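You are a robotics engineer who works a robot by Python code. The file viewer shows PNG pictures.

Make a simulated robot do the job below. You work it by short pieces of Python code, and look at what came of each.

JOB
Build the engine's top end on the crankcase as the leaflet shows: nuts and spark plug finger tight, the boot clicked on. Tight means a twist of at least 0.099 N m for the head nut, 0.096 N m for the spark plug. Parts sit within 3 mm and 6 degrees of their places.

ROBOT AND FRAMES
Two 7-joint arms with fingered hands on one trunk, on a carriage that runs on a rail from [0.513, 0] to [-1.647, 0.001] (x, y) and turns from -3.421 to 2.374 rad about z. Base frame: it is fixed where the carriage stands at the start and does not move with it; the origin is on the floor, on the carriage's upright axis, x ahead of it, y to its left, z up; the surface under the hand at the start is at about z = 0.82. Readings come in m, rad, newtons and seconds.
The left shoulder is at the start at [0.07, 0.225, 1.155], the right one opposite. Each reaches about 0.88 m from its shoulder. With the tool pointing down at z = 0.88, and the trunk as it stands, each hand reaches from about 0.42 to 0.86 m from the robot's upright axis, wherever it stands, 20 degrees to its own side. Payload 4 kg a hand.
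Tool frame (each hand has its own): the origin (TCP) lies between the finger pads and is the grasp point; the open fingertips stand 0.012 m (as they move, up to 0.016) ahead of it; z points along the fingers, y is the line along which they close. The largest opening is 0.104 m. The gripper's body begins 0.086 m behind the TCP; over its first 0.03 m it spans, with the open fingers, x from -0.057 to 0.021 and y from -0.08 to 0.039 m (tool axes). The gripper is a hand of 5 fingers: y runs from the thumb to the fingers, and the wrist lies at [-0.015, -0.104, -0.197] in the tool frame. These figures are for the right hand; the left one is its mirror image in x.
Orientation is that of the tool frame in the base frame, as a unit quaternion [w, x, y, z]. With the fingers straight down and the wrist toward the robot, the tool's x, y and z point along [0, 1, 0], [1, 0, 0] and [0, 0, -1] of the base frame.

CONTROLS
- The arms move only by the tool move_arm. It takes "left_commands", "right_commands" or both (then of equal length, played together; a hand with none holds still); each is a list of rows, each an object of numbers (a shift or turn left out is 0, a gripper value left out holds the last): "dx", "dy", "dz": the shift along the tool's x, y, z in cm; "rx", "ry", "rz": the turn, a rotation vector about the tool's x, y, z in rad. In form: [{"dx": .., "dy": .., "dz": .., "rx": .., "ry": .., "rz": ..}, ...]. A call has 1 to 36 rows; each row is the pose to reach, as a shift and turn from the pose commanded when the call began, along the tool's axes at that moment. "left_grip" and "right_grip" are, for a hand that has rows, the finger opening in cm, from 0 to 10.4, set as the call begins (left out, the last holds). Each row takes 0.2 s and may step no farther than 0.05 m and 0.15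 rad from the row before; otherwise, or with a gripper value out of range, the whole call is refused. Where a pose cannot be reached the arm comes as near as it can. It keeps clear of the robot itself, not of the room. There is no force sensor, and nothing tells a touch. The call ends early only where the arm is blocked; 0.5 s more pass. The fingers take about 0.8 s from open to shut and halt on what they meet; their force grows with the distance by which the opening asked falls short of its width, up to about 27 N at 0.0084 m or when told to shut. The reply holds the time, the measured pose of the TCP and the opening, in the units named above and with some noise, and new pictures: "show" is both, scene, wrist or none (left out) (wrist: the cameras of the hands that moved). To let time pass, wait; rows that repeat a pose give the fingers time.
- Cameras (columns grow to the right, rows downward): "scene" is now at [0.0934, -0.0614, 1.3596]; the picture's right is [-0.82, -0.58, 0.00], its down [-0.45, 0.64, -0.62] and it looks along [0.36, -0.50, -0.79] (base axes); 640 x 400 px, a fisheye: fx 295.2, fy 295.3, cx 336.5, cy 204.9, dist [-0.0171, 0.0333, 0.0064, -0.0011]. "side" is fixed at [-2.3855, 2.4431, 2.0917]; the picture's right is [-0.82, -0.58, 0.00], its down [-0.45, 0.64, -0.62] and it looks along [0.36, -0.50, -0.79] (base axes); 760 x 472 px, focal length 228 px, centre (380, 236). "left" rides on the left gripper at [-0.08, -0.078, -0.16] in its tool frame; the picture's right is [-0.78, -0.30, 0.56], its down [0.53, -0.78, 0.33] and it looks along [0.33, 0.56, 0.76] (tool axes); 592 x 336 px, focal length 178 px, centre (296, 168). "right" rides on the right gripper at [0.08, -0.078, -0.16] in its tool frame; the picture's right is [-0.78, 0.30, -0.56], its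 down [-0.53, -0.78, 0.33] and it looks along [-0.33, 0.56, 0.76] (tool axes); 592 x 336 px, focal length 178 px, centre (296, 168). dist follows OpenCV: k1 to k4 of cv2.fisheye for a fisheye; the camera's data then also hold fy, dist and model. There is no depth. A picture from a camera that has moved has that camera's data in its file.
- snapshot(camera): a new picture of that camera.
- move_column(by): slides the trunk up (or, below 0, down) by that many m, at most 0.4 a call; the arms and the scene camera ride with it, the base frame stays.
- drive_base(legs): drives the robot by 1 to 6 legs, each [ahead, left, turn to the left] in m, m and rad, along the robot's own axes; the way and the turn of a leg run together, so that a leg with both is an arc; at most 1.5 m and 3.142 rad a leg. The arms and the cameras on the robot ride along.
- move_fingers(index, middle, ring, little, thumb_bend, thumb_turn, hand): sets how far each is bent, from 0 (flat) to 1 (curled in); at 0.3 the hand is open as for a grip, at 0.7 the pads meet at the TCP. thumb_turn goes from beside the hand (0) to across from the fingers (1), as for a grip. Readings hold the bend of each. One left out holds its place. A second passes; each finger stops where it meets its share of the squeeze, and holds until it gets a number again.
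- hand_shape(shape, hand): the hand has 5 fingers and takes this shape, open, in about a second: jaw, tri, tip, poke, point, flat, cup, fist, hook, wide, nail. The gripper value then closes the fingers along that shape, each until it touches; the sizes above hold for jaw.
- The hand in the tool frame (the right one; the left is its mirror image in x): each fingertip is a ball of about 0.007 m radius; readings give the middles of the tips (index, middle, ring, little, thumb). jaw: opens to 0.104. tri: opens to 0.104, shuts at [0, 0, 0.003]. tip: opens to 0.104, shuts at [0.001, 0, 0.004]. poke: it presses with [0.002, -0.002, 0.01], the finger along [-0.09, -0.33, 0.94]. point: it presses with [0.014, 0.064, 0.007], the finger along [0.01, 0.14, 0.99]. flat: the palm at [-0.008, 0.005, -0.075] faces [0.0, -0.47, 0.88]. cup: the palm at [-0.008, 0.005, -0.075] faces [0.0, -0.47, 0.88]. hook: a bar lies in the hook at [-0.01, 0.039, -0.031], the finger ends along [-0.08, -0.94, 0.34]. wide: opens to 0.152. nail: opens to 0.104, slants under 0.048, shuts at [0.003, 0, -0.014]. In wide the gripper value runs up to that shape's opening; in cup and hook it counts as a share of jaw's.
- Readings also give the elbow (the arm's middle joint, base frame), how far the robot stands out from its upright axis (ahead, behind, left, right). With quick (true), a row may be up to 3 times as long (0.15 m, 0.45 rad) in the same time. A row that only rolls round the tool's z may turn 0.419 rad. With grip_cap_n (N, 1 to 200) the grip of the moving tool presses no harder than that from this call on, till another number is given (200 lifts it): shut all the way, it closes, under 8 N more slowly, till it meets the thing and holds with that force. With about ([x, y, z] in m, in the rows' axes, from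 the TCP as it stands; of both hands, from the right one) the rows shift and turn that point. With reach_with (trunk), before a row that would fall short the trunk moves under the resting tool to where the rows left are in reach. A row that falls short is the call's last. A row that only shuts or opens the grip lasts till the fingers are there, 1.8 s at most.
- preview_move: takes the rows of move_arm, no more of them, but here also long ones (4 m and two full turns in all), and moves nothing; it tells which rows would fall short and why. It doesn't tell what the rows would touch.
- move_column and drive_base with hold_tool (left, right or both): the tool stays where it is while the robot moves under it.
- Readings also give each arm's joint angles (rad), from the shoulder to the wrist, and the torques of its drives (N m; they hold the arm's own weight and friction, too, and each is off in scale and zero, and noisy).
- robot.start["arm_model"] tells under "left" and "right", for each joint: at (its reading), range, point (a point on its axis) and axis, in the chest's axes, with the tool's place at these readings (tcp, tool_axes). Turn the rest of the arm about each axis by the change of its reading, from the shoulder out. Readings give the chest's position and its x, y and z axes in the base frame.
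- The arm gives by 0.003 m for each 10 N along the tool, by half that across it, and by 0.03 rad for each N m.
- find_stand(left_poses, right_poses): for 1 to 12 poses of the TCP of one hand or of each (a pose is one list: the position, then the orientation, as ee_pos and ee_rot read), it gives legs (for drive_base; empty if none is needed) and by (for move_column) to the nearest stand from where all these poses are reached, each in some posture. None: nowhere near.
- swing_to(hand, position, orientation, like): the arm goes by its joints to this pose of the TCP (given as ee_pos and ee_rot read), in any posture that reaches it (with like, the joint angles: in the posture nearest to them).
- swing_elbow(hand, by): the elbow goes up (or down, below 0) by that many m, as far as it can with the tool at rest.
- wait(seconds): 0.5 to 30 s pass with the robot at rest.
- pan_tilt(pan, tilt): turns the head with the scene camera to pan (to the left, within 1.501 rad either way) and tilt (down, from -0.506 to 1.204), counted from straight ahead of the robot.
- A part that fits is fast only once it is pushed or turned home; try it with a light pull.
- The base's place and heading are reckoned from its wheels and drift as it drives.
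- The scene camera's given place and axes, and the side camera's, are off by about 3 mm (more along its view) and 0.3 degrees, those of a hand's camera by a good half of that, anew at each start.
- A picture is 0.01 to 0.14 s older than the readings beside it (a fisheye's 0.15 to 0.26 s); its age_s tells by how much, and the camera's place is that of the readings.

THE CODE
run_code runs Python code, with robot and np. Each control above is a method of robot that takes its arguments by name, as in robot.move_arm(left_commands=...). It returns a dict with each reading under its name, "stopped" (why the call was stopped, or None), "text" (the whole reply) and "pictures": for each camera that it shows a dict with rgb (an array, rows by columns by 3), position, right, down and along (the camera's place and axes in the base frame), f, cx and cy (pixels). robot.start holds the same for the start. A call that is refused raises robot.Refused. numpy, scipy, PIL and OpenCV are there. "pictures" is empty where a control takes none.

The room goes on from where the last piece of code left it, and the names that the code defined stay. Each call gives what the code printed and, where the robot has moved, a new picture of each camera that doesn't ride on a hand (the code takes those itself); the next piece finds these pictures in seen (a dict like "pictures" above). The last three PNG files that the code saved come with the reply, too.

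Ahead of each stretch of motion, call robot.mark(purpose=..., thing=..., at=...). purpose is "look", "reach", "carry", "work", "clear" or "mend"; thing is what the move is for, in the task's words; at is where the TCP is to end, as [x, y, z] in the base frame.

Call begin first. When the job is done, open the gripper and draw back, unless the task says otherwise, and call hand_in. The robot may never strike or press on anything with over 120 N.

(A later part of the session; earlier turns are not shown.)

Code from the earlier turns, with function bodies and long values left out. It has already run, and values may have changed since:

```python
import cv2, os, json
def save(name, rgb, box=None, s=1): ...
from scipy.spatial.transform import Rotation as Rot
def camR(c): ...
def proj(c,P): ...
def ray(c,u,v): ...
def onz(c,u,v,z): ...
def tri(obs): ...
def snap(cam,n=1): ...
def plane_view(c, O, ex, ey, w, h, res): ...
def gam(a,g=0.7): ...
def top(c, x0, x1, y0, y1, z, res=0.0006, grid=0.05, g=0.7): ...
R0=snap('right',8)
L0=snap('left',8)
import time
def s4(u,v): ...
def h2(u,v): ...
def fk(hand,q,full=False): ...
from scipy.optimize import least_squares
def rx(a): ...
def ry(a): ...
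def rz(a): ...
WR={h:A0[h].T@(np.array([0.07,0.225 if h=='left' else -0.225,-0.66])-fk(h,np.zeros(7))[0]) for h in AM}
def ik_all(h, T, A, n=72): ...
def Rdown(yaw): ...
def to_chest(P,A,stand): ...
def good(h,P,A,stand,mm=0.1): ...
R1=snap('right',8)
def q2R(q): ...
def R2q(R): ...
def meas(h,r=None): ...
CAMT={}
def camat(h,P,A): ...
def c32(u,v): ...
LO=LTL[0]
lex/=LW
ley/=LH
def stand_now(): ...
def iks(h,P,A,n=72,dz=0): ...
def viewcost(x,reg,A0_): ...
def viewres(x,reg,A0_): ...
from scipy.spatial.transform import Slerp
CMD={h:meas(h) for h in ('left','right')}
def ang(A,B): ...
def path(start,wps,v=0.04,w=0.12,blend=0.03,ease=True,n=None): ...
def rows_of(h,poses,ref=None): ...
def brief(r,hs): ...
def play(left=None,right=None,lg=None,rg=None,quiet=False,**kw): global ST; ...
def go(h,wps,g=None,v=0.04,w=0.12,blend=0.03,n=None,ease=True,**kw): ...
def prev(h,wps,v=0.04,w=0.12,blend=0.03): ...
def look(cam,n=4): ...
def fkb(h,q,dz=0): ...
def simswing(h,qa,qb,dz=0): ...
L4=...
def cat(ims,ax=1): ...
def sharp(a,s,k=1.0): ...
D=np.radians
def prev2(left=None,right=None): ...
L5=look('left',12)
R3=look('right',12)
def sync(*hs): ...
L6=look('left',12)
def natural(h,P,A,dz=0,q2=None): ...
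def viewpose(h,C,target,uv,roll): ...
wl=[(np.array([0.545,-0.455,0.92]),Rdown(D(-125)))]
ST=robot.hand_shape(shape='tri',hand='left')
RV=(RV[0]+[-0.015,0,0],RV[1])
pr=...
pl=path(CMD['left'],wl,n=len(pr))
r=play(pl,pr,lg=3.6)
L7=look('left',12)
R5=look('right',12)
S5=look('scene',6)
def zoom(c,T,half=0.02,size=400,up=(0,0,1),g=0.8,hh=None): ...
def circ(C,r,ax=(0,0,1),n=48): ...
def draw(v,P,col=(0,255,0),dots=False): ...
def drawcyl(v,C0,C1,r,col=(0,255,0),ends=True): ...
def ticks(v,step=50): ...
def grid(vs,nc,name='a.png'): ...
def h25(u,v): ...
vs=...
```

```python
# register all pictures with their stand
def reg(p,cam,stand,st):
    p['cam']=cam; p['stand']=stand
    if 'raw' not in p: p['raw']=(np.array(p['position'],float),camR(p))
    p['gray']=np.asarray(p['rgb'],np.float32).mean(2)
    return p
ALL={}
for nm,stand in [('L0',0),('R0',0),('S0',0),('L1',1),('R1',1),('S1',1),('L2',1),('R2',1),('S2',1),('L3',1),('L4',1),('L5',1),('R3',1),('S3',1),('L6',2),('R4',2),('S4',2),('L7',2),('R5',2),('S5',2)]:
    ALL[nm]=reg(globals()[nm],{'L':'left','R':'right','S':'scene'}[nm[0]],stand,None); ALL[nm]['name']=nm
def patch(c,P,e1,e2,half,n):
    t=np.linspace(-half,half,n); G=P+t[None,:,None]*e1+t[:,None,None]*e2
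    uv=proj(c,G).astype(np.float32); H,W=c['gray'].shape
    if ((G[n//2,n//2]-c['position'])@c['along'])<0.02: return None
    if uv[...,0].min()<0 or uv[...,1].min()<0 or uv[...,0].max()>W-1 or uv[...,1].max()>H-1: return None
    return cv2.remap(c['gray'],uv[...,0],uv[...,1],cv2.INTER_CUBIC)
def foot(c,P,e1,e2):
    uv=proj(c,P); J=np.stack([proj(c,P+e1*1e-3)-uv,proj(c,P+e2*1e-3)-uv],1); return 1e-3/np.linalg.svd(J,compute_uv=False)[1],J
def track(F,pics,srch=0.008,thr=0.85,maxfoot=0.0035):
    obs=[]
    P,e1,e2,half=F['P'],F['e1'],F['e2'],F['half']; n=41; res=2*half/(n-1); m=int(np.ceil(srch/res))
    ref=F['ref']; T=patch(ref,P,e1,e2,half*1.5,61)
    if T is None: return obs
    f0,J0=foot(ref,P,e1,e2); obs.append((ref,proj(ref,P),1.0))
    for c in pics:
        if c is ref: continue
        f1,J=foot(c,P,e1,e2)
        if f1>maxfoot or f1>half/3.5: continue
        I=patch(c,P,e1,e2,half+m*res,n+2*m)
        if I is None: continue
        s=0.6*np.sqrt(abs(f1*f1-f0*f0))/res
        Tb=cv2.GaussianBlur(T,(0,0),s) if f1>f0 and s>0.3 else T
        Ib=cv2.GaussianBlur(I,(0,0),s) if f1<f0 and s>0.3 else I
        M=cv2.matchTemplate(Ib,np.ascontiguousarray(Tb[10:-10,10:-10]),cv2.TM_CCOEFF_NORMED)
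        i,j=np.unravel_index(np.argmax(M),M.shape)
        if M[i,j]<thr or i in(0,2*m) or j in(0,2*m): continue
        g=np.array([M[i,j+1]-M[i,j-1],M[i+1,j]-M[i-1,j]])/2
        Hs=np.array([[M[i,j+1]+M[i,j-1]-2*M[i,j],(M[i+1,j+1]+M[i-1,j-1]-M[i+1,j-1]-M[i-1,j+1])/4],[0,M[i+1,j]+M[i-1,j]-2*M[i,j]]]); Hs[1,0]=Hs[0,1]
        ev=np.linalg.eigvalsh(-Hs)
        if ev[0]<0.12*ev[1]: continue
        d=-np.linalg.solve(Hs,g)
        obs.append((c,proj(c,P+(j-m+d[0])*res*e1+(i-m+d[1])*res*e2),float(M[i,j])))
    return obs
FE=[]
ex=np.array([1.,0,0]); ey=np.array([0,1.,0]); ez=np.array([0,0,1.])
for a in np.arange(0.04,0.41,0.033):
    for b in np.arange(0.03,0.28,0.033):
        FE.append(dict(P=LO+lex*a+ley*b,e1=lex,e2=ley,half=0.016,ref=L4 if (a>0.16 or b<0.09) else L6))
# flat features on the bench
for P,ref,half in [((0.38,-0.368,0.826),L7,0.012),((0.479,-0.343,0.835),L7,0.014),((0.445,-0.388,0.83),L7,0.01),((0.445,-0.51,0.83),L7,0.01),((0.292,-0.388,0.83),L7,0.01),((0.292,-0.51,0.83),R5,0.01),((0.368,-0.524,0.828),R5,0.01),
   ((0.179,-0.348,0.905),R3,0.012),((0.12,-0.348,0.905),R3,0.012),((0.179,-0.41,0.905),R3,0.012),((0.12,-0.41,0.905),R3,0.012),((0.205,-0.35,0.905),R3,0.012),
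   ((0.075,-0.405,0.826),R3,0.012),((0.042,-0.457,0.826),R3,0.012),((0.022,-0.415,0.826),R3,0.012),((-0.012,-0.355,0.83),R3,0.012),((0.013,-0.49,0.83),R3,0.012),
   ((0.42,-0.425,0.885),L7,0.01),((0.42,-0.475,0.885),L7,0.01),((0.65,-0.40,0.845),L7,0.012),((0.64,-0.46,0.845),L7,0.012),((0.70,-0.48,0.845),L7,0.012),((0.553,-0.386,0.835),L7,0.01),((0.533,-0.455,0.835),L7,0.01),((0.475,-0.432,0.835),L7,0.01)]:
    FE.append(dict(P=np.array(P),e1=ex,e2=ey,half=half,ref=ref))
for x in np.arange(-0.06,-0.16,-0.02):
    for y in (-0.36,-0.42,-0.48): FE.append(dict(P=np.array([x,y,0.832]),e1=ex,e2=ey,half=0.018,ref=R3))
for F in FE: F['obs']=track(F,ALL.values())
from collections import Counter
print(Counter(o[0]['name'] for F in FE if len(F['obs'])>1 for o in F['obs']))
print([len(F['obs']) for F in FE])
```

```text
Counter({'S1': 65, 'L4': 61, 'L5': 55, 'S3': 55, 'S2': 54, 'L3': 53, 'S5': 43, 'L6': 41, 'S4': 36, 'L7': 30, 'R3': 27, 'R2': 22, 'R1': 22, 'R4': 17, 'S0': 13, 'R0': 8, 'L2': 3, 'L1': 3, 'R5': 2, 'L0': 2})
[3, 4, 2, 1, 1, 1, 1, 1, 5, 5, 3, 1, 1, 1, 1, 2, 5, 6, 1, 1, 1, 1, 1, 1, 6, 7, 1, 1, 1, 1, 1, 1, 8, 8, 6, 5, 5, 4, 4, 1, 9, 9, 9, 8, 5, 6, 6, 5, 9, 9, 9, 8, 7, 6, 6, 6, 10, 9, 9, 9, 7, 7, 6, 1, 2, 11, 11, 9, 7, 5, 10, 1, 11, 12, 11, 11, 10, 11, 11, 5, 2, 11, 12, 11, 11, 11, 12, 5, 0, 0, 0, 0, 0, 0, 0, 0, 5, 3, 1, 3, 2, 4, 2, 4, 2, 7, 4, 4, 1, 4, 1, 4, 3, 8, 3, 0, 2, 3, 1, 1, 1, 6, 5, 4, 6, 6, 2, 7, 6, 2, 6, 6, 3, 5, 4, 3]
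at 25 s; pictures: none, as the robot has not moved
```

```python
from scipy.sparse import lil_matrix
CAL={k:np.zeros(7) for k in ('left','right','scene')}   # dp(3), rot(3) in camera axes, focal scale
STD={0:np.zeros(3),1:np.zeros(3),2:np.zeros(3)}; CURSTAND=2
F0={'left':178.5,'right':178.5,'scene':295.2}
def setpose(c,cal=None,std=None,own=None):
    cal=CAL[c['cam']] if cal is None else cal; std=STD[c['stand']] if std is None else std; own=c.get('own',np.zeros(6)) if own is None else own
    p,R=c['raw']; p=p+R@cal[:3]+own[:3]; R=Rot.from_rotvec(own[3:]).as_matrix()@R@Rot.from_rotvec(cal[3:6]).as_matrix()
    Z=rz(std[2]); o=np.array([0.35,0,0]); p=Z@(p-o)+o+[std[0],std[1],0]; R=Z@R
    c['position']=p; c['right'],c['down'],c['along']=R.T; c['f']=F0[c['cam']]*(1+cal[6])
    if 'fy' in c: c['fy']=c['f']*295.3/295.2
def BA(FE,pics,fsig=0.003,ownp=0.0004,ownr=0.0012,verbose=True):
    Fs=[F for F in FE if len(F['obs'])>=2]; pics=list(pics); pid={id(c):i for i,c in enumerate(pics)}
    cams=list(CAL); stands=[s for s in STD if s!=CURSTAND]
    o_std=21; o_own=o_std+3*len(stands); o_pt=o_own+6*len(pics)
    x0=np.r_[np.concatenate([CAL[k] for k in cams]),np.concatenate([STD[s] for s in stands]),np.concatenate([c.get('own',np.zeros(6)) for c in pics]),np.concatenate([F['P'] for F in Fs])]
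    per=[[] for c in pics]
    for j,F in enumerate(Fs):
        for c,uv,q in F['obs']:
            if id(c) in pid: per[pid[id(c)]].append((j,uv[0],uv[1],F.get('sig',0.25)))
    per=[np.array(p).reshape(-1,4) for p in per]
    sig=np.r_[np.concatenate([[.002,.002,.003,.004,.004,.004,fsig] if k!='scene' else [.003,.003,.005,.006,.006,.006,fsig] for k in cams]),np.tile([.005,.003,.01],len(stands)),np.tile([ownp]*3+[ownr]*3,len(pics))]
    Pin=np.array([F['P'] for F in Fs])
    def app(x):
        for i,c in enumerate(pics):
            k=cams.index(c['cam']); s=c['stand']
            setpose(c,x[7*k:7*k+7],x[o_std+3*stands.index(s):][:3] if s in stands else np.zeros(3),x[o_own+6*i:][:6])
    def fun(x):
        app(x); X=x[o_pt:].reshape(-1,3); r=[]
        for c,p in zip(pics,per):
            if len(p):
                e=(proj(c,X[p[:,0].astype(int)])-p[:,1:3])/p[:,3:4]; n2=(e*e).sum(1,keepdims=True)+1e-12
                r.append((e*np.sqrt(4*np.log1p(n2/4)/n2)).ravel())
        return np.r_[np.concatenate(r),x[:o_pt]/sig,((X-Pin)/0.03).ravel()]
    nr=len(fun(x0)); Sp=lil_matrix((nr,len(x0)),dtype=int); k=0
    for i,(c,p) in enumerate(zip(pics,per)):
        for j in p[:,0].astype(int):
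            kc=cams.index(c['cam']); Sp[k:k+2,7*kc:7*kc+7]=1; Sp[k:k+2,o_own+6*i:o_own+6*i+6]=1; Sp[k:k+2,o_pt+3*j:o_pt+3*j+3]=1
            if c['stand'] in stands: a=o_std+3*stands.index(c['stand']); Sp[k:k+2,a:a+3]=1
            k+=2
    for j in range(len(x0)): Sp[k+j,j]=1
    from scipy.optimize._numdiff import approx_derivative, group_columns
    Sp=Sp.tocsr(); grp=group_columns(Sp); x=x0.copy(); lam=1e-4
    for it in range(25):
        r=fun(x); J=approx_derivative(fun,x,method='2-point',abs_step=1e-7,sparsity=(Sp,grp)); H=(J.T@J).toarray(); g=J.T@r
        while True:
            dx=-np.linalg.solve(H+lam*np.diag(np.diag(H))*1e-3,g); r2=fun(x+dx)
            if r2@r2<r@r or lam>1e6: break
            lam*=10
        x=x+dx; lam=max(lam/10,1e-6)
        if r@r-r2@r2<0.02: break
    sd=np.sqrt(np.diag(np.linalg.inv(H))); app(x)
    for k,kk in enumerate(cams): CAL[kk]=x[7*k:7*k+7].copy(); print(kk,(CAL[kk]*1000).round(1),'+-',(sd[7*k:7*k+7]*1000).round(1))
    for k,s in enumerate(stands): STD[s]=x[o_std+3*k:][:3].copy(); print('stand',s,(STD[s]*1000).round(1))
    for j,F in enumerate(Fs): F['P']=x[o_pt+3*j:][:3].copy()
    X=x[o_pt:].reshape(-1,3)
    for i,(c,p) in enumerate(zip(pics,per)):
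        c['own']=x[o_own+6*i:][:6].copy()
        if len(p) and verbose: e=np.linalg.norm(proj(c,X[p[:,0].astype(int)])-p[:,1:3],axis=1); print(c['name'],len(p),'med %.2f'%np.median(e),(c['own']*1000).round(1))
    print('cost',r2@r2,'n',nr)
t0=time.time(); BA(FE,ALL.values(),verbose=False); print(time.time()-t0)
for F in FE: F['obs']=track(F,ALL.values(),srch=0.006,thr=0.8,maxfoot=0.004)
BA(FE,ALL.values())
```

```text
left [ 1.8  1.2 -3.7  1.8  0.6  3.7  0.2] +- [0.6 0.8 1.  1.2 1.4 1.5 1.8]
right [ 0.2  0.4  2.5 -2.9 -2.3  1.9  0.4] +- [1.2 1.1 1.2 2.1 2.1 1.5 2.4]
scene [ 3.4  2.   3.5 -1.4  1.9 -6.3 -0.5] +- [1.2 1.4 2.1 1.8 1.5 1.7 2.3]
stand 0 [ 0.5  0.8 -0.8]
stand 1 [-0.2  0.5 -0.2]
cost 169.9057763211761 n 1662
4.802096128463745
left [ 1.8  1.5 -3.7  1.5  1.8  4.2  1.7] +- [0.5 0.7 0.8 1.  1.2 1.2 1.7]
right [ 0.7  1.   2.5 -3.9 -2.9  2.6  1.6] +- [1.  0.9 1.  1.7 1.7 1.2 2.1]
scene [ 3.6  1.6  4.1 -2.6  1.7 -5.4 -1.2] +- [1.  1.1 1.7 1.4 1.2 1.4 1.9]
stand 0 [ 1.6  1.  -1.6]
stand 1 [ 0.1  0.5 -0.1]
L0 4 med 0.08 [-0.1 -0.1 -0.  -0.4  0.7 -0.4]
R0 13 med 0.18 [-0.   0.1  0.  -0.1  0.4  0.5]
S0 36 med 0.08 [ 0.1  0.1 -0.   0.2 -0.4  0.3]
L1 9 med 0.17 [ 0.2 -0.3 -0.  -1.7 -0.6 -0.5]
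R1 24 med 0.07 [ 0.1 -0.2  0.  -1.  -0.1 -0.3]
S1 78 med 0.07 [ 0.   0.1  0.2 -0.2 -0.1 -0.8]
L2 6 med 0.20 [-0.   0.1 -0.   0.5  0.3  0. ]
R2 29 med 0.09 [-0.2  0.1  0.   0.3 -0.3  0.6]
S2 78 med 0.09 [ 0.1  0.2  0.4 -0.   0.2  0.7]
L3 55 med 0.05 [ 0.2  0.1 -0.4  1.  -0.5 -0. ]
L4 63 med 0.06 [-0.2 -0.7  0.   0.1  0.3 -0.2]
L5 58 med 0.05 [-0.1  0.9 -0.1  1.5  0.3 -0.5]
R3 28 med 0.09 [-0.   0.1 -0.1  0.8 -0.1  0.2]
S3 75 med 0.10 [-0.1 -0.4 -0.4 -0.6  0.4  0.4]
L6 44 med 0.06 [ 0.4 -0.5  0.2 -1.1 -0.2  0. ]
R4 20 med 0.09 [-0.1  0.   0.1 -0.1  0.1  0. ]
S4 57 med 0.11 [-0.5  0.2  0.1  0.3  0.3 -1.4]
L7 34 med 0.06 [-0.2  0.4  0.4 -0.6  0.7  0.8]
R5 12 med 0.15 [ 0.1 -0.1 -0.1  0.4 -0.4 -1.1]
S5 76 med 0.07 [ 0.2 -0.1 -0.3  0.6 -0.1  1. ]
cost 265.58579476452684 n 2045
at 25 s; pictures: none, as the robot has not moved
```

```python
BA(FE,ALL.values(),fsig=0.0005,verbose=False)
def look(cam,n=8,name=None):
    p=snap(cam,n); reg(p,cam,CURSTAND,None); setpose(p); p['st']={k:v for k,v in ST.items() if k not in('pictures','text','arm_model')}
    p['name']=name or '%s%d'%(cam[0].upper(),len(ALL)+100); ALL[p['name']]=p; return p
def camat(h,P,A):
    p,R=CAMT[h]; c=dict(raw=(P+A@p,A@R),cam=h,stand=CURSTAND,cx=296.,cy=168.); setpose(c); return c
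def edges(c,P,Tn,srch=1.5,mins=3.0,pol=0):
    """edge points near the projected 3D points P with 3D tangents Tn -> idx, uv, normal, strength"""
    uv=proj(c,P); t=proj(c,P+Tn*1e-4)-uv; t/=np.linalg.norm(t,axis=1,keepdims=True)+1e-12; nn=np.stack([-t[:,1],t[:,0]],1)
    s=np.arange(-srch-0.6,srch+0.61,0.1); prof=0
    rgb=np.asarray(c['rgb'],np.float32)
    for k in (-0.7,0,0.7):
        G=(uv[:,None]+s[None,:,None]*nn[:,None]+k*t[:,None]).astype(np.float32)
        prof=prof+cv2.remap(rgb,G[...,0],G[...,1],cv2.INTER_CUBIC)/3
    prof=255*(np.clip(prof,0,255)/255)**c.get('lin',1.0)
    dg=prof[:,10:]-prof[:,:-10]; sm=s[5:-5]
    g=np.linalg.norm(dg,axis=2)/1.732
    if pol: g=g*(np.sign(dg.sum(2))==pol)
    H,W=rgb.shape[:2]; out=[]
    for i in range(len(P)):
        if not(2<uv[i,0]<W-3 and 2<uv[i,1]<H-3) or (P[i]-c['position'])@c['along']<0.01: continue
        gi=g[i]; pk=np.where((gi[1:-1]>=gi[:-2])&(gi[1:-1]>gi[2:])&(gi[1:-1]>mins))[0]+1
        if not len(pk): continue
        j=pk[np.argmax(gi[pk]**0.5*np.exp(-0.5*(sm[pk]/srch)**2))]
        lo=max(0,j-5); hi=min(len(sm),j+6); ww=np.maximum(gi[lo:hi]-0.75*gi[j],0); d=(ww@sm[lo:hi])/ww.sum()
        out.append((i,*(uv[i]+d*nn[i]),*nn[i],gi[j]))
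    return np.array(out).reshape(-1,6)
def fit(model,x0,cams,sig,srch=(3,2,1.2,1.0),mins=3.0,verbose=True):
    """model(x,c)->(P,Tangent). prior sigma sig"""
    x=np.array(x0,float); sig=np.array(sig,float); x0=x.copy()
    for sr in srch:
        E=[edges(c,*model(x,c),sr,mins) for c in cams]
        def res(x,raw=False):
            r=[]
            for c,e in zip(cams,E):
                if len(e): r.append(((proj(c,model(x,c)[0][e[:,0].astype(int)])-e[:,1:3])*e[:,3:5]).sum(1))
                else: r.append(np.zeros(0))
            return r if raw else np.r_[np.concatenate(r)/0.3,(x-x0)/sig]
        ne=sum(len(e) for e in E)
        def loss(z):
            r=np.vstack([np.log1p(z),1/(1+z),-1/(1+z)**2]); r[:,ne:]=np.vstack([z[ne:],np.ones(len(z)-ne),np.zeros(len(z)-ne)]); return r
        s=least_squares(res,x,x_scale=sig,loss=loss); x=s.x
    if verbose: print('  fit',[(c.get('name'),len(r),round(float(np.median(np.abs(r))),2) if len(r) else None) for c,r in zip(cams,res(x,True))])
    return x
def m_sil(C0,C1,r,c,n=12):
    C0=np.asarray(C0,float);C1=np.asarray(C1,float); ax=C1-C0; ax=ax/np.linalg.norm(ax); d=C0-c['position']; d=d-ax*(d@ax); L=np.linalg.norm(d); d/=L; s=np.cross(ax,d)
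    k=r/L; o1=r*(s*np.sqrt(1-k*k)-d*k); o2=r*(-s*np.sqrt(1-k*k)-d*k)
    return np.r_[np.linspace(C0+o1,C1+o1,n),np.linspace(C0+o2,C1+o2,n)],np.r_[np.tile(ax,(n,1)),np.tile(-ax,(n,1))]
def m_circ(C,r,ax=(0,0,1),n=24,c=None,part=None):
    ax=np.array(ax,float); ax/=np.linalg.norm(ax)
    if part is None: a=np.cross(ax,[1,0,0] if abs(ax[0])<0.9 else [0,1,0]); t=np.linspace(0,2*np.pi,n,endpoint=False)
    else: a=c['position']-C; a=a-ax*(a@ax); t=np.linspace(D(part[0]),D(part[1]),n)
    a=a/np.linalg.norm(a); b=np.cross(ax,a)
    return np.asarray(C)+r*(np.cos(t)[:,None]*a+np.sin(t)[:,None]*b),-np.sin(t)[:,None]*a+np.cos(t)[:,None]*b
def mcat(*ms): return np.concatenate([m[0] for m in ms]),np.concatenate([m[1] for m in ms])
SOFF=np.array([[1,1],[1,-1],[-1,1],[-1,-1]])  # A(+x,near) B(+x,far) C(-x,near) D(-x,far)
def studxy(x): return x[:2]+(SOFF*x[3:5]/2)@rz(x[2])[:2,:2].T
def m_studs(x,c):
    return mcat(*[m_sil([*p,0.94 if c['name'][0]!='L' else 0.90],[*p,1.02],x[5],c) for p in studxy(x)])
for nm,obs in [('studB top',[(L6,1313,229),(R5,427,175)]),('studB foot',[(L6,1204,660),(L7,878,240)]),('studA foot',[(L7,997,253),(R5,117,395)]),('studC foot',[(L7,1052,138),(R5,108,495)]),('dow1',[(L6,848,824),(L7,838,517),(R5,223,317)])]:
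    print(nm,tri([(c,*h25(u,v)) for c,u,v in obs]))
xs=fit(m_studs,[0.358,-0.449,0,0.06,0.06,0.004],[L6,L7,R5,R3,R1],[.005,.005,.05,.002,.002,.0005]); print(xs,studxy(xs))
vs=[]
for c,T,hf in [(L7,[0.36,-0.45,0.93],0.075),(R5,[0.36,-0.45,0.97],0.1),(L6,[0.385,-0.478,0.97],0.1)]:
    v=zoom(c,T,hf,440,hh=hf*1.3)
    for p in studxy(xs): drawcyl(v,[*p,0.885],[*p,1.045],xs[5])
    vs.append(v)
grid(vs,3)
```

```text
left [ 1.8  1.4 -3.3  1.5  2.   4.3  0.1] +- [0.5 0.7 0.8 1.  1.2 1.2 0.5]
right [ 0.8  1.1  2.9 -3.7 -2.5  2.5  0.1] +- [1.  0.9 0.9 1.6 1.6 1.2 0.5]
scene [ 3.8  1.6  3.1 -2.6  1.7 -5.4 -0.1] +- [1.  1.1 1.  1.4 1.2 1.4 0.5]
stand 0 [ 1.5  1.2 -1.6]
stand 1 [ 0.1  0.4 -0.2]
cost 266.77286628081663 n 2045
studB top (array([ 0.3866, -0.4787,  1.0427]), [[-0.1, -0.1], [-0.1, 0.0]])
studB foot (array([ 0.3873, -0.4792,  0.8875]), [[-1.9, -0.8], [0.8, -0.5]])
studA foot (array([ 0.3875, -0.4181,  0.883 ]), [[1.4, 0.1], [2.1, -0.1]])
studC foot (array([ 0.3272, -0.4195,  0.8855]), [[0.1, -0.0], [0.2, -0.0]])
dow1 (array([ 0.5338, -0.4552,  0.8323]), [[0.4, 0.2], [-0.8, -0.0], [-0.7, 0.0]])
  fit [('L6', 26, 0.12), ('L7', 54, 0.24), ('R5', 85, 0.3), ('R3', 94, 0.46), ('R1', 9, 0.42)]
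[ 0.3565 -0.4497 -0.0002  0.0595  0.0597  0.004 ] [[ 0.3862 -0.4199]
 [ 0.3862 -0.4796]
 [ 0.3267 -0.4199]
 [ 0.3267 -0.4796]]
at 25 s; pictures: a.png
```

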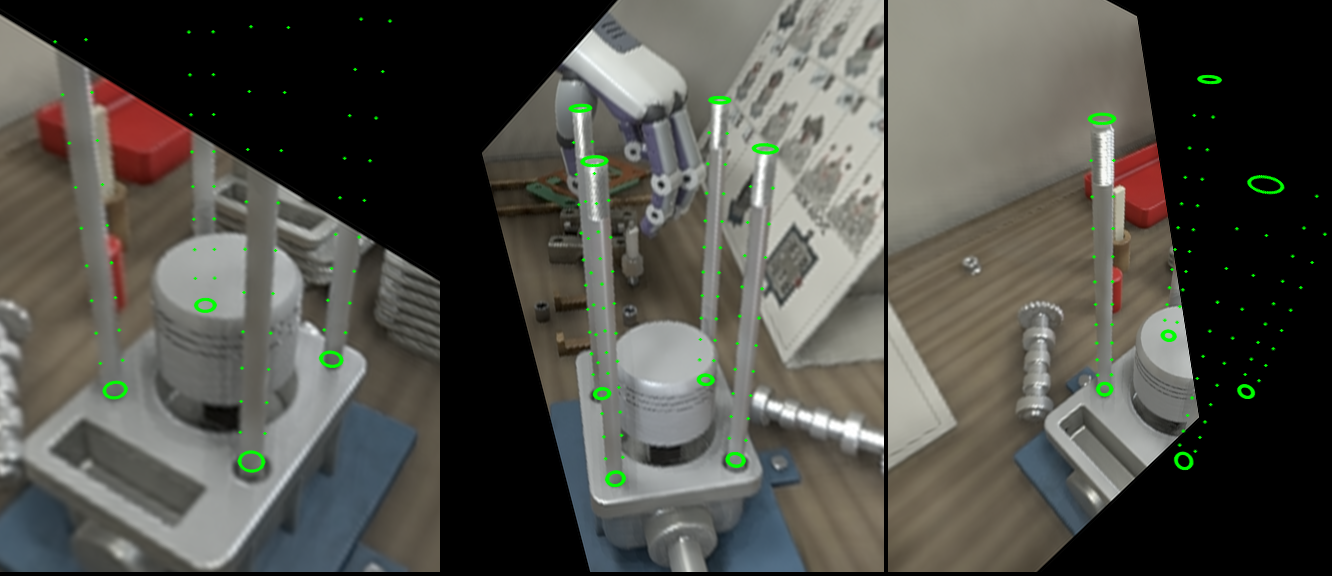

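```python
def m_dowel(x,c):  # x,y,ztop,ro,ri,h
    T=np.array(x[:3]); B=T-[0,0,x[5]]
    return mcat(m_circ(T,x[4],n=20),m_circ(T,x[3],n=12,c=c,part=(95,265)),m_sil(T-[0,0,0.002],B+[0,0,0.002],x[3],c,4),m_circ(B,x[3],n=10,c=c,part=(-70,70)))
sg=[.004,.004,.004,.001,.001,.003]
d1=fit(m_dowel,[0.5338,-0.4552,0.8323,0.006,0.0044,0.011],[L5,L6,L7,R5],sg,srch=(1.5,1,0.8),mins=2); print(d1)
d2=fit(m_dowel,[*onz(L7,*h25(921,439),d1[2]),*d1[3:]],[L7,R0,L0],[.003,.003,.0002,.0001,.0001,.0002],srch=(1.5,1,0.8),mins=2); print(d2)
d3=fit(m_dowel,[*onz(L7,*h25(937,621),d1[2]),*d1[3:]],[L7,R5],[.003,.003,.002,.0001,.0001,.0002],srch=(1.5,1,0.8),mins=2); print(d3)
def tips(h,st):
    P,A=meas(h,st); return P+np.array(st[h+'_fingertips'])@A.T
def drawball(v,C,r,col=(255,0,0)): draw(v,circ(C,r,np.asarray(C)-v['position'],24),col,True)
vs=[]
for c,d in [(L5,d1),(L7,d1),(R5,d1),(L7,d2)]:
    v=zoom(c,d[:3]-[0,0,0.004],0.015,300); draw(v,m_dowel(d,c)[0],dots=True); vs.append(v)
for c in (L7,R5,S5):
    v=zoom(c,meas('left',L7['st'])[0],0.045,400)
    for t in tips('left',L7['st'])[[0,1,4]]: drawball(v,t,0.007)
    vs.append(v)
save('a.png',cat([cat([v['rgb'] for v in vs[:4]]),cat([v['rgb'] for v in vs[4:]])],0))
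print([F['P'].round(4).tolist() for F in FE[96:103]])
```

```text
fit [('L5', 44, 0.2), ('L6', 35, 0.12), ('L7', 48, 0.28), ('R5', 48, 0.28)]
[ 0.5346 -0.4556  0.8333  0.0059  0.004   0.0135]
  fit [('L7', 40, 0.31), ('R0', 49, 0.39), ('L0', 38, 0.32)]
[ 0.4736 -0.43    0.8333  0.0058  0.004   0.0135]
  fit [('L7', 50, 0.1), ('R5', 47, 0.14)]
[ 0.5548 -0.3852  0.8336  0.0059  0.0039  0.0135]
[[0.3781, -0.363, 0.8235], [0.4794, -0.3386, 0.8355], [0.445, -0.388, 0.83], [0.4442, -0.5076, 0.8284], [0.2894, -0.3834, 0.8279], [0.2909, -0.5106, 0.8311], [0.3664, -0.5251, 0.8283]]
at 25 s; pictures: a.png
```

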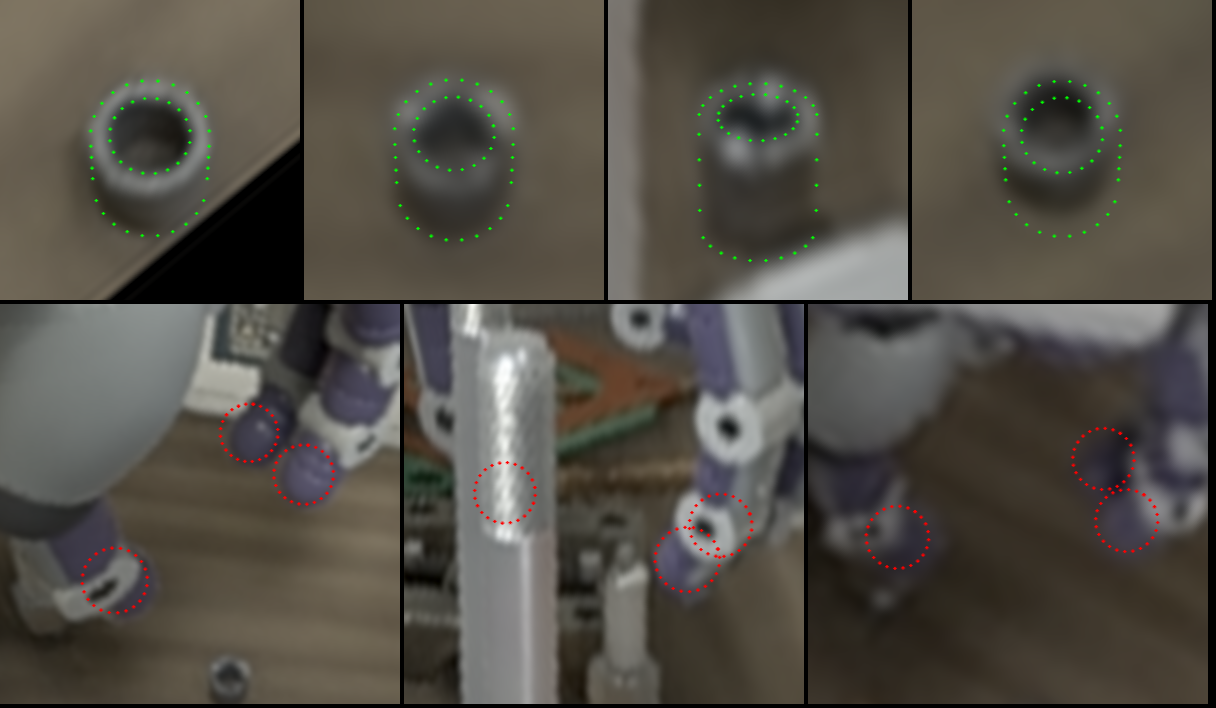

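```python
def trim(h,k=0.7):
    P,A=meas(h); P0,A0_=CMD[h]
    CMD[h]=(P0+k*(P-P0),Rot.from_rotvec(k*0.7*Rot.from_matrix(A@A0_.T).as_rotvec()).as_matrix()@A0_)
def grip(h,g,cap=None,n=1,quiet=False):
    kw={} if cap is None else dict(grip_cap_n=cap)
    r=play(**{h:[CMD[h]]*n,h[0]+'g':g},quiet=quiet,**kw)
    if not quiet: print('   tips',r[h+'_fingertips'])
    return r
def up(z): return np.array([0,0,z],float)
def mark(p,t,at): robot.mark(purpose=p,thing=t,at=[float(x) for x in at])
trim('left'); trim('right')
Ag=Rdown(D(-100)); Pg=np.array([0.5346,-0.4556,0.834])-Ag[:,1]*0.0017
mark('reach','dowel pin',Pg)
go('left',[(Pg+up(0.03),Ag),(Pg,Ag)],g=2.6,v=0.02,blend=0.012)
La=look('left'); Ra=look('right')
vs=[]
for c in (La,Ra):
    v=zoom(c,d1[:3],0.04,500); draw(v,m_dowel(d1,c)[0],dots=True)
    for t in tips('left',ST)[[0,1,4]]: drawball(v,t,0.007)
    vs.append(v)
grid(vs,2)
```

```text
t 26.7 stopped: None chest [0.2692, 0.0006, 1.3254]
  left [ 0.5341 -0.454   0.8327] err mm [-0.8 -0.1 -1.3] deg [ 0.03  0.34 -0.1 ] gap 0.0237 q [0.316, 0.965, -0.965, 1.878, 0.326, -0.787, 0.859] 
    tq [7.37, 8.52, 7.23, 4.23, -0.32, 0.71, 0.0] elb [0.7713, -0.1262, 1.1336]
at 27 s; pictures: scene, side, a.png
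```

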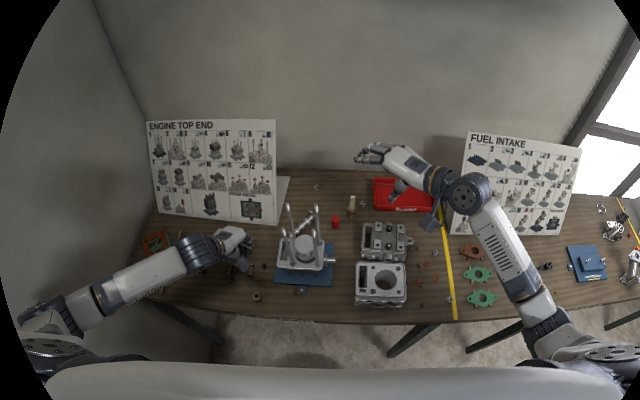

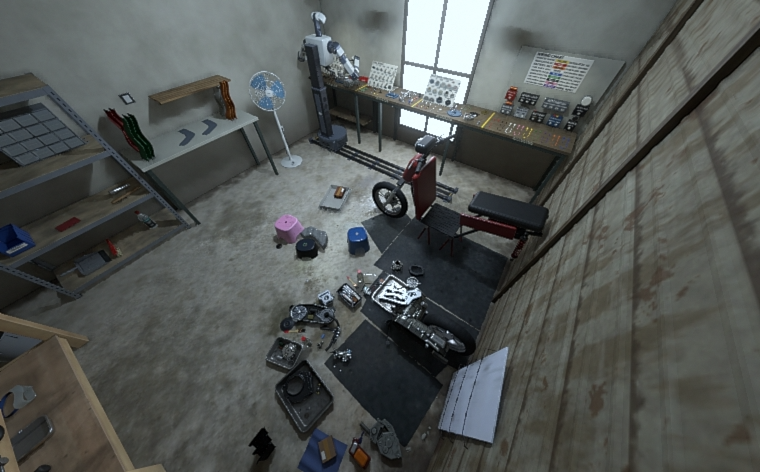

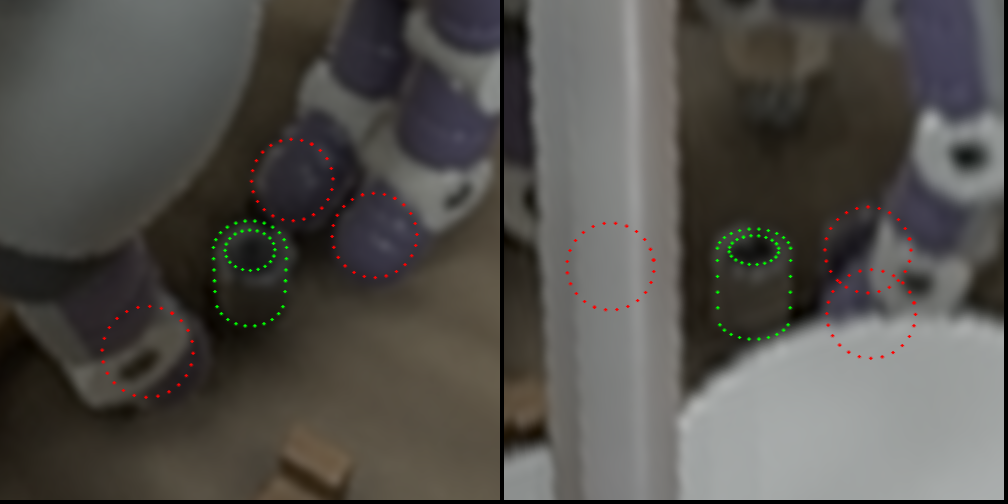

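```python
r=grip('left',0,cap=8)
Lb=look('left'); Pgm,Agm=meas('left')
STUDS=studxy(xs); ZT=1.0428
Ah=Rdown(D(-125))
if 0.004<r['left_finger_gap']<0.013:
    Ph=np.r_[STUDS[3],ZT+0.012+0.007]-Ah[:,1]*0.0017
    mark('carry','dowel pin',Ph)
    go('left',[(CMD['left'][0]+up(0.02),Ag)],v=0.01,quiet=True)
    go('left',[(np.array([0.50,-0.45,1.085]),Rdown(D(-115))),(Ph+up(0.025),Ah),(Ph,Ah)],v=0.035,blend=0.02)
    Lc=look('left'); Rc_=look('right'); print(ST['left_fingertips'])
    P,A=meas('left'); T=P+A@[0,0.0017,0]
    vs=[]
    for c in (Lc,Rc_):
        v=zoom(c,T-up(0.01),0.025,550); drawcyl(v,[*STUDS[3],1.02],[*STUDS[3],ZT-0.001],0.004,(255,255,0)); drawcyl(v,T,T-up(0.012),0.006)
        vs.append(v)
    grid(vs,2)
```

```text
t 27.5 stopped: None chest [0.2693, 0.0007, 1.3254]
  left [ 0.5344 -0.4537  0.8329] err mm [-0.5  0.2 -1.1] deg [ 0.02  0.23 -0.1 ] gap 0.0057 q [0.318, 0.967, -0.965, 1.878, 0.328, -0.789, 0.857] 
    tq [8.27, 8.24, 7.07, 4.1, -0.29, 0.74, -0.07] elb [0.77, -0.127, 1.1322]
   tips [[-0.0094, 0.011, 0.0036], [0.0093, 0.0094, 0.0051], [0.025, -0.0067, -0.0544], [0.0359, -0.0083, -0.0621], [0.0003, -0.0128, 0.0029]]
t 32.0 stopped: None chest [0.2699, 0.0, 1.3262]
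  left [ 0.3273 -0.4774  1.0628] err mm [-0.4  0.8  1. ] deg [-0.25 -0.04 -0.02] gap 0.0024 q [0.913, 0.597, -1.047, 2.121, 0.768, -1.398, 0.616] 
    tq [12.51, 1.79, 8.04, 3.02, -0.35, 1.02, -0.04] elb [0.6801, -0.2929, 1.1558]
[[-0.0097, 0.0103, 0.0053], [0.0094, 0.0059, 0.0021], [0.0255, -0.0034, -0.0658], [0.0372, -0.0058, -0.071], [0.0012, -0.0074, 0.0018]]
at 32 s; pictures: scene, side, a.png
```

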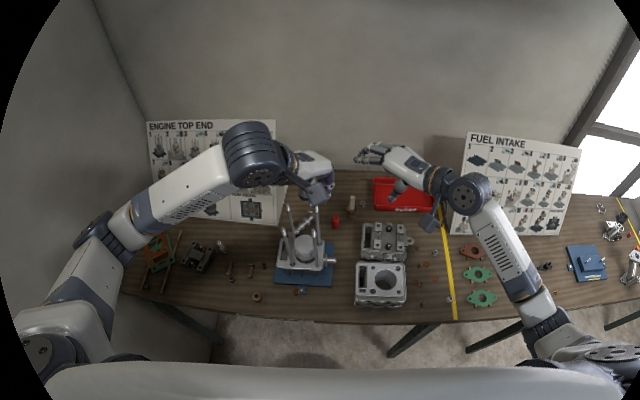

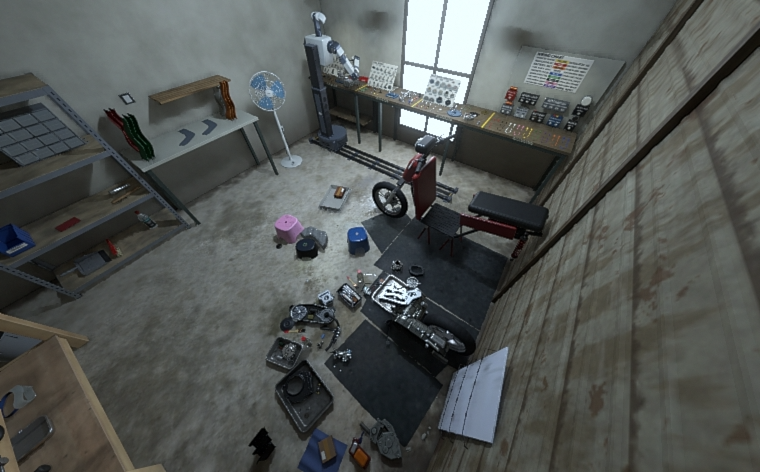

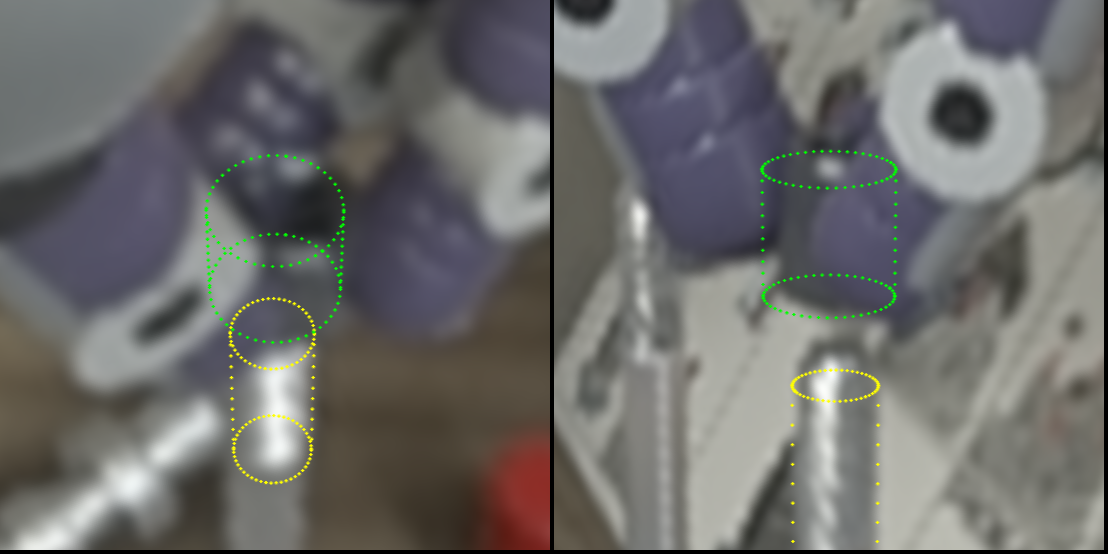

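```python
Lc=look('left',24); Rc_=look('right',24); Sc=look('scene',16)
vs=[ticks(zoom(Lb,Pgm+up(-0.005),0.02,440,g=0.55)),ticks(zoom(Lc,T-up(0.006),0.02,440,g=0.6)),ticks(zoom(Rc_,T-up(0.006),0.02,440,g=0.6))]
grid(vs,3)
print(ST['left_bend'])
```

```text
[0.68, 0.71, 1.0, 1.0, 0.69, 1.0]
at 32 s; pictures: a.png
```

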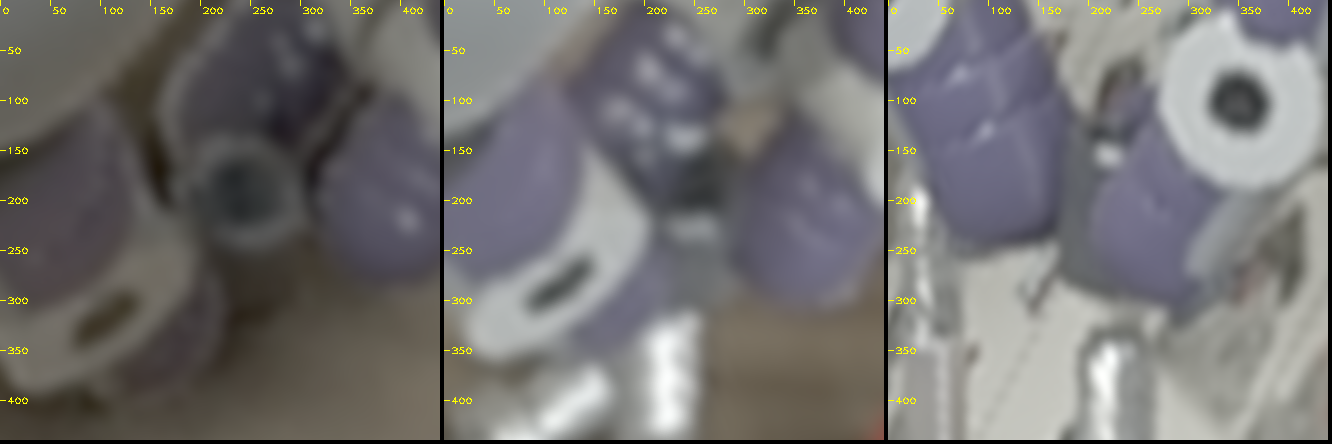

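```python
vL,vR=vs[1],vs[2]
print(tri([(vL,243,182),(vR,241,138)]))
def m_one(x,c,z0=0.985,z1=1.02): return m_sil([x[0],x[1],z0],[x[0],x[1],z1],0.004,c,16)
sD=fit(m_one,STUDS[3],[Lc,Rc_],[.002,.002],srch=(2,1.2,1)); print(sD)
print(onz(vR,231,333,1.045),tri([(vL,222,300),(vR,231,333)]))
vs2=[]
for c in (Lc,Rc_):
    v=zoom(c,[*STUDS[3],1.03],0.035,500,g=0.6); draw(v,m_one(sD,c)[0],dots=True); draw(v,circ([*sD,1.044],0.003),(255,255,0),True)
    C=tri([(vL,243,182),(vR,241,138)])[0]; drawcyl(v,C,C-up(0.0125),0.006); vs2.append(v)
grid(vs2,2)
print(meas('left'))
```

```text
(array([ 0.324 , -0.479 ,  1.0644]), [[3.3, -11.2], [-9.3, 6.8]])
  fit [('L125', 30, 0.05), ('R126', 32, 0.27)]
[ 0.3277 -0.4802]
[ 0.328  -0.4806  1.045 ] (array([ 0.3258, -0.4788,  1.0454]), [[2.8, -10.6], [-9.4, 6.4]])
(array([ 0.3273, -0.4774,  1.0628]), array([[ 0.8189, -0.5739,  0.0007],
       [-0.5739, -0.8189, -0.0044],
       [ 0.0031,  0.0032, -1.    ]]))
at 32 s; pictures: a.png
```

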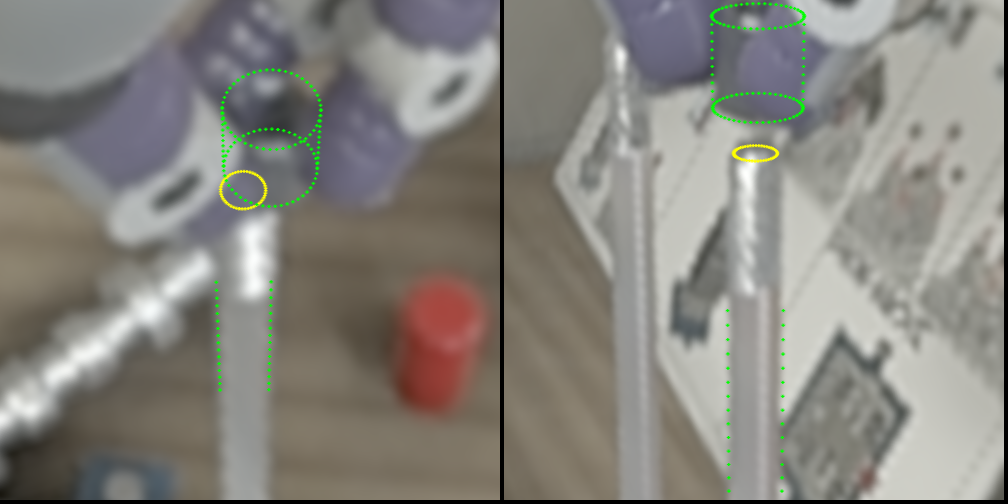

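```python
def xy2(obs):
    A=[];b=[]
    for c,u,v in obs:
        d=ray(c,u,v); n=np.array([-d[1],d[0]]); n/=np.linalg.norm(n); A.append(n); b.append(n@c['position'][:2])
    return np.linalg.lstsq(np.array(A),np.array(b),rcond=None)[0]
dxy=xy2([(vL,243,182),(vR,240,200)]); P,A=meas('left')
print(dxy, 'corr',(sD-dxy)*1000,'in tool',A.T@(np.r_[dxy,P[2]]-P)*1000)
corr=np.r_[sD-dxy,0]
P0,A0c=CMD['left']
mark('carry','dowel pin',P0+corr-up(0.03))
go('left',[(P0+corr-up(0.003),A0c)],n=2)
Ld=look('left',16); Rd=look('right',16)
vs=[ticks(zoom(c,[*sD,1.05],0.02,440,g=0.6)) for c in (Ld,Rd)]+[ticks(zoom(R5,[*sD,1.05],0.02,440,g=0.6))]
grid(vs,3)
```

```text
[ 0.3244 -0.48  ] corr [ 3.3425 -0.1621] in tool [-0.8675  3.8178  0.0096]
t 32.9 stopped: None chest [0.2694, -0.0001, 1.3261]
  left [ 0.3299 -0.4765  1.0591] err mm [-1.1  1.8  0.3] deg [-0.36 -0.01 -0.02] gap 0.0018 q [0.904, 0.609, -1.045, 2.122, 0.764, -1.388, 0.611] 
    tq [12.87, 1.95, 7.68, 2.86, -0.33, 0.91, -0.04] elb [0.6872, -0.2877, 1.1578]
at 33 s; pictures: scene, side, a.png
```

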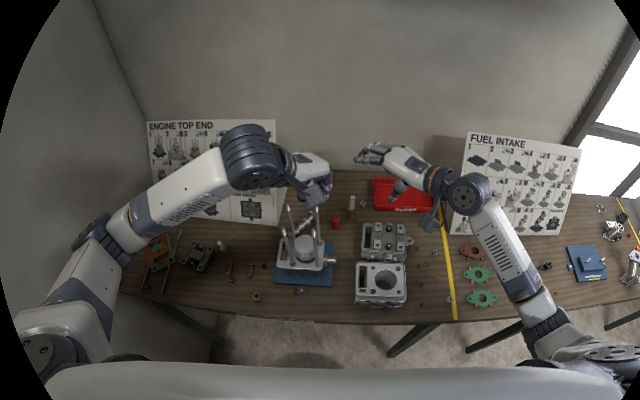

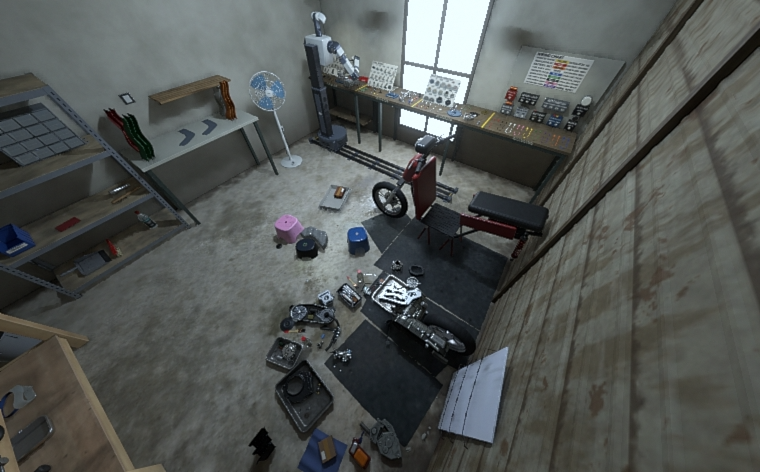

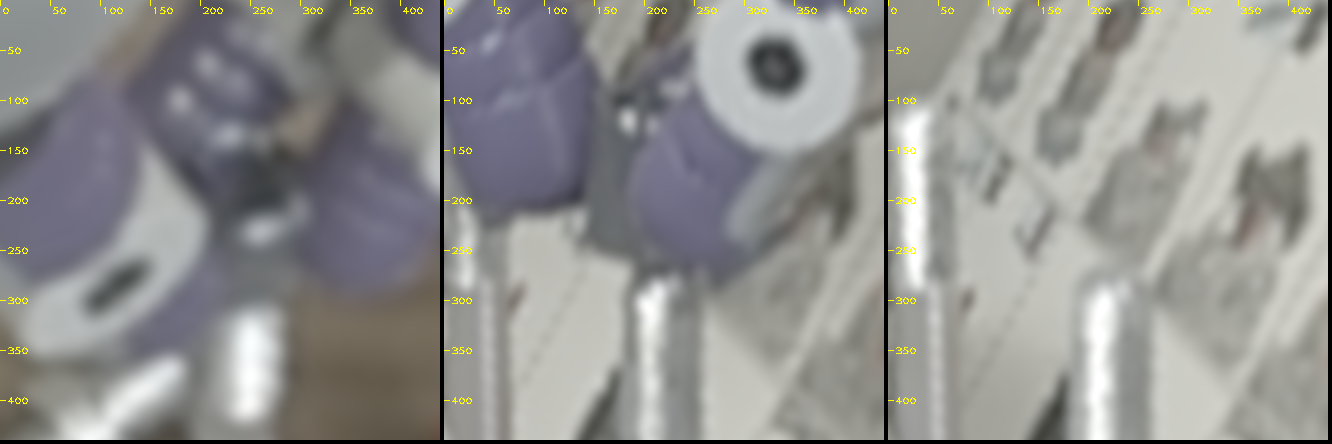

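```python
P0,A0c=CMD['left']; c1=np.array([0.0002,-0.0016,0])
play(left=[(P0+c1,A0c),(P0+c1-up(0.001),A0c),(P0+c1-up(0.003),A0c),(P0+c1-up(0.006),A0c),(P0+c1-up(0.009),A0c)])
print(ST['left_fingertips'])
Ld=look('left',16); Rd=look('right',16)
vs=[ticks(zoom(c,[*sD,1.045],0.02,440,g=0.6)) for c in (Ld,Rd)]
grid(vs,3)
```

```text
t 34.3 stopped: None chest [0.2693, 0.0003, 1.3261]
  left [ 0.3311 -0.4781  1.0504] err mm [-0.1  1.8  0.6] deg [-0.36 -0.01 -0.02] gap 0.0012 q [0.888, 0.609, -1.054, 2.107, 0.75, -1.363, 0.6] 
    tq [12.69, 1.48, 7.95, 2.1, -0.78, 0.91, -0.01] elb [0.6836, -0.2868, 1.1527]
[[-0.0097, 0.0103, 0.0053], [0.0093, 0.0047, 0.0036], [0.0255, -0.0034, -0.0658], [0.0372, -0.0058, -0.071], [-0.0001, -0.0087, 0.0037]]
at 34 s; pictures: scene, side, a.png
```

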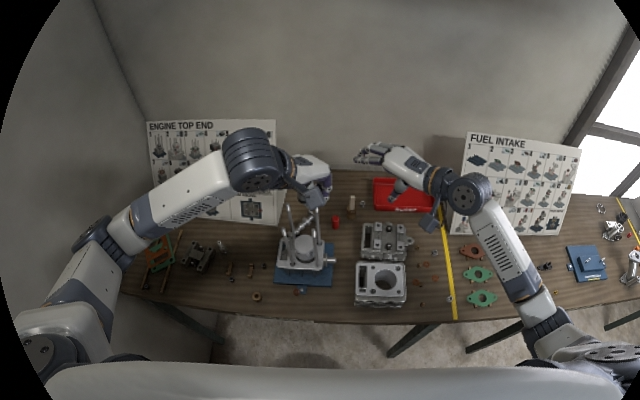

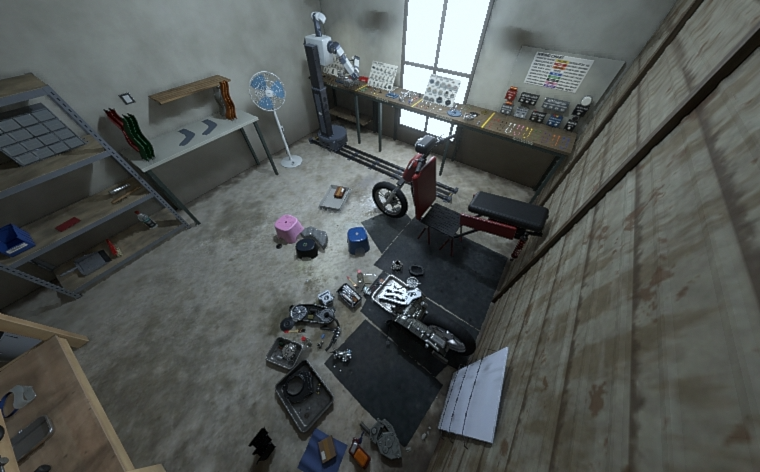

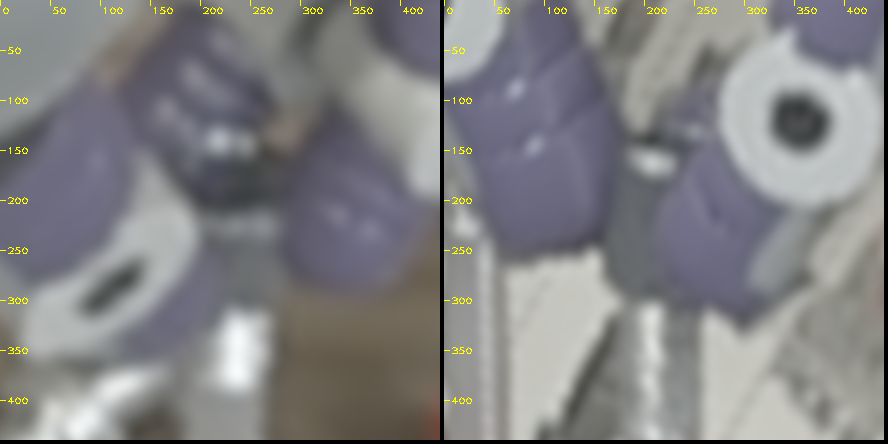

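```python
P0,A0c=CMD['left']
r=go('left',[(P0-up(0.038),A0c)],v=0.01)
if not r['stopped']:
    mark('clear','dowel pin',P0+up(0.03))
    grip('left',2.6,quiet=True)
    go('left',[(P0+up(0.03),A0c)],v=0.03)
Ld=look('left',12); Rd=look('right',12)
vs=[ticks(zoom(c,[*sD,0.89],0.03,440,g=0.8)) for c in (Ld,Rd)]+[zoom(Rd,[0.34,-0.46,0.97],0.11,440)]
grid(vs,3)
```

```text
t 35.7 stopped: None chest [0.269, 0.0002, 1.326]
  left [ 0.3307 -0.4791  1.0108] err mm [-0.5  0.8 -1. ] deg [-0.22  0.07 -0.02] gap 0.0011 q [0.817, 0.618, -1.087, 2.068, 0.677, -1.281, 0.585] 
    tq [12.44, 3.39, 8.23, 2.36, -0.94, 0.79, -0.13] elb [0.6847, -0.272, 1.1375]
t 38.5 stopped: None chest [0.2699, 0.0001, 1.3268]
  left [ 0.3299 -0.4799  1.08  ] err mm [-1.3  0.   0.2] deg [-0.36 -0.01 -0.02] gap 0.028 q [0.935, 0.592, -1.012, 2.124, 0.805, -1.435, 0.607] 
    tq [13.52, 2.04, 8.13, 2.99, -0.25, 0.83, -0.01] elb [0.6785, -0.297, 1.1601]
at 39 s; pictures: scene, side, a.png
```

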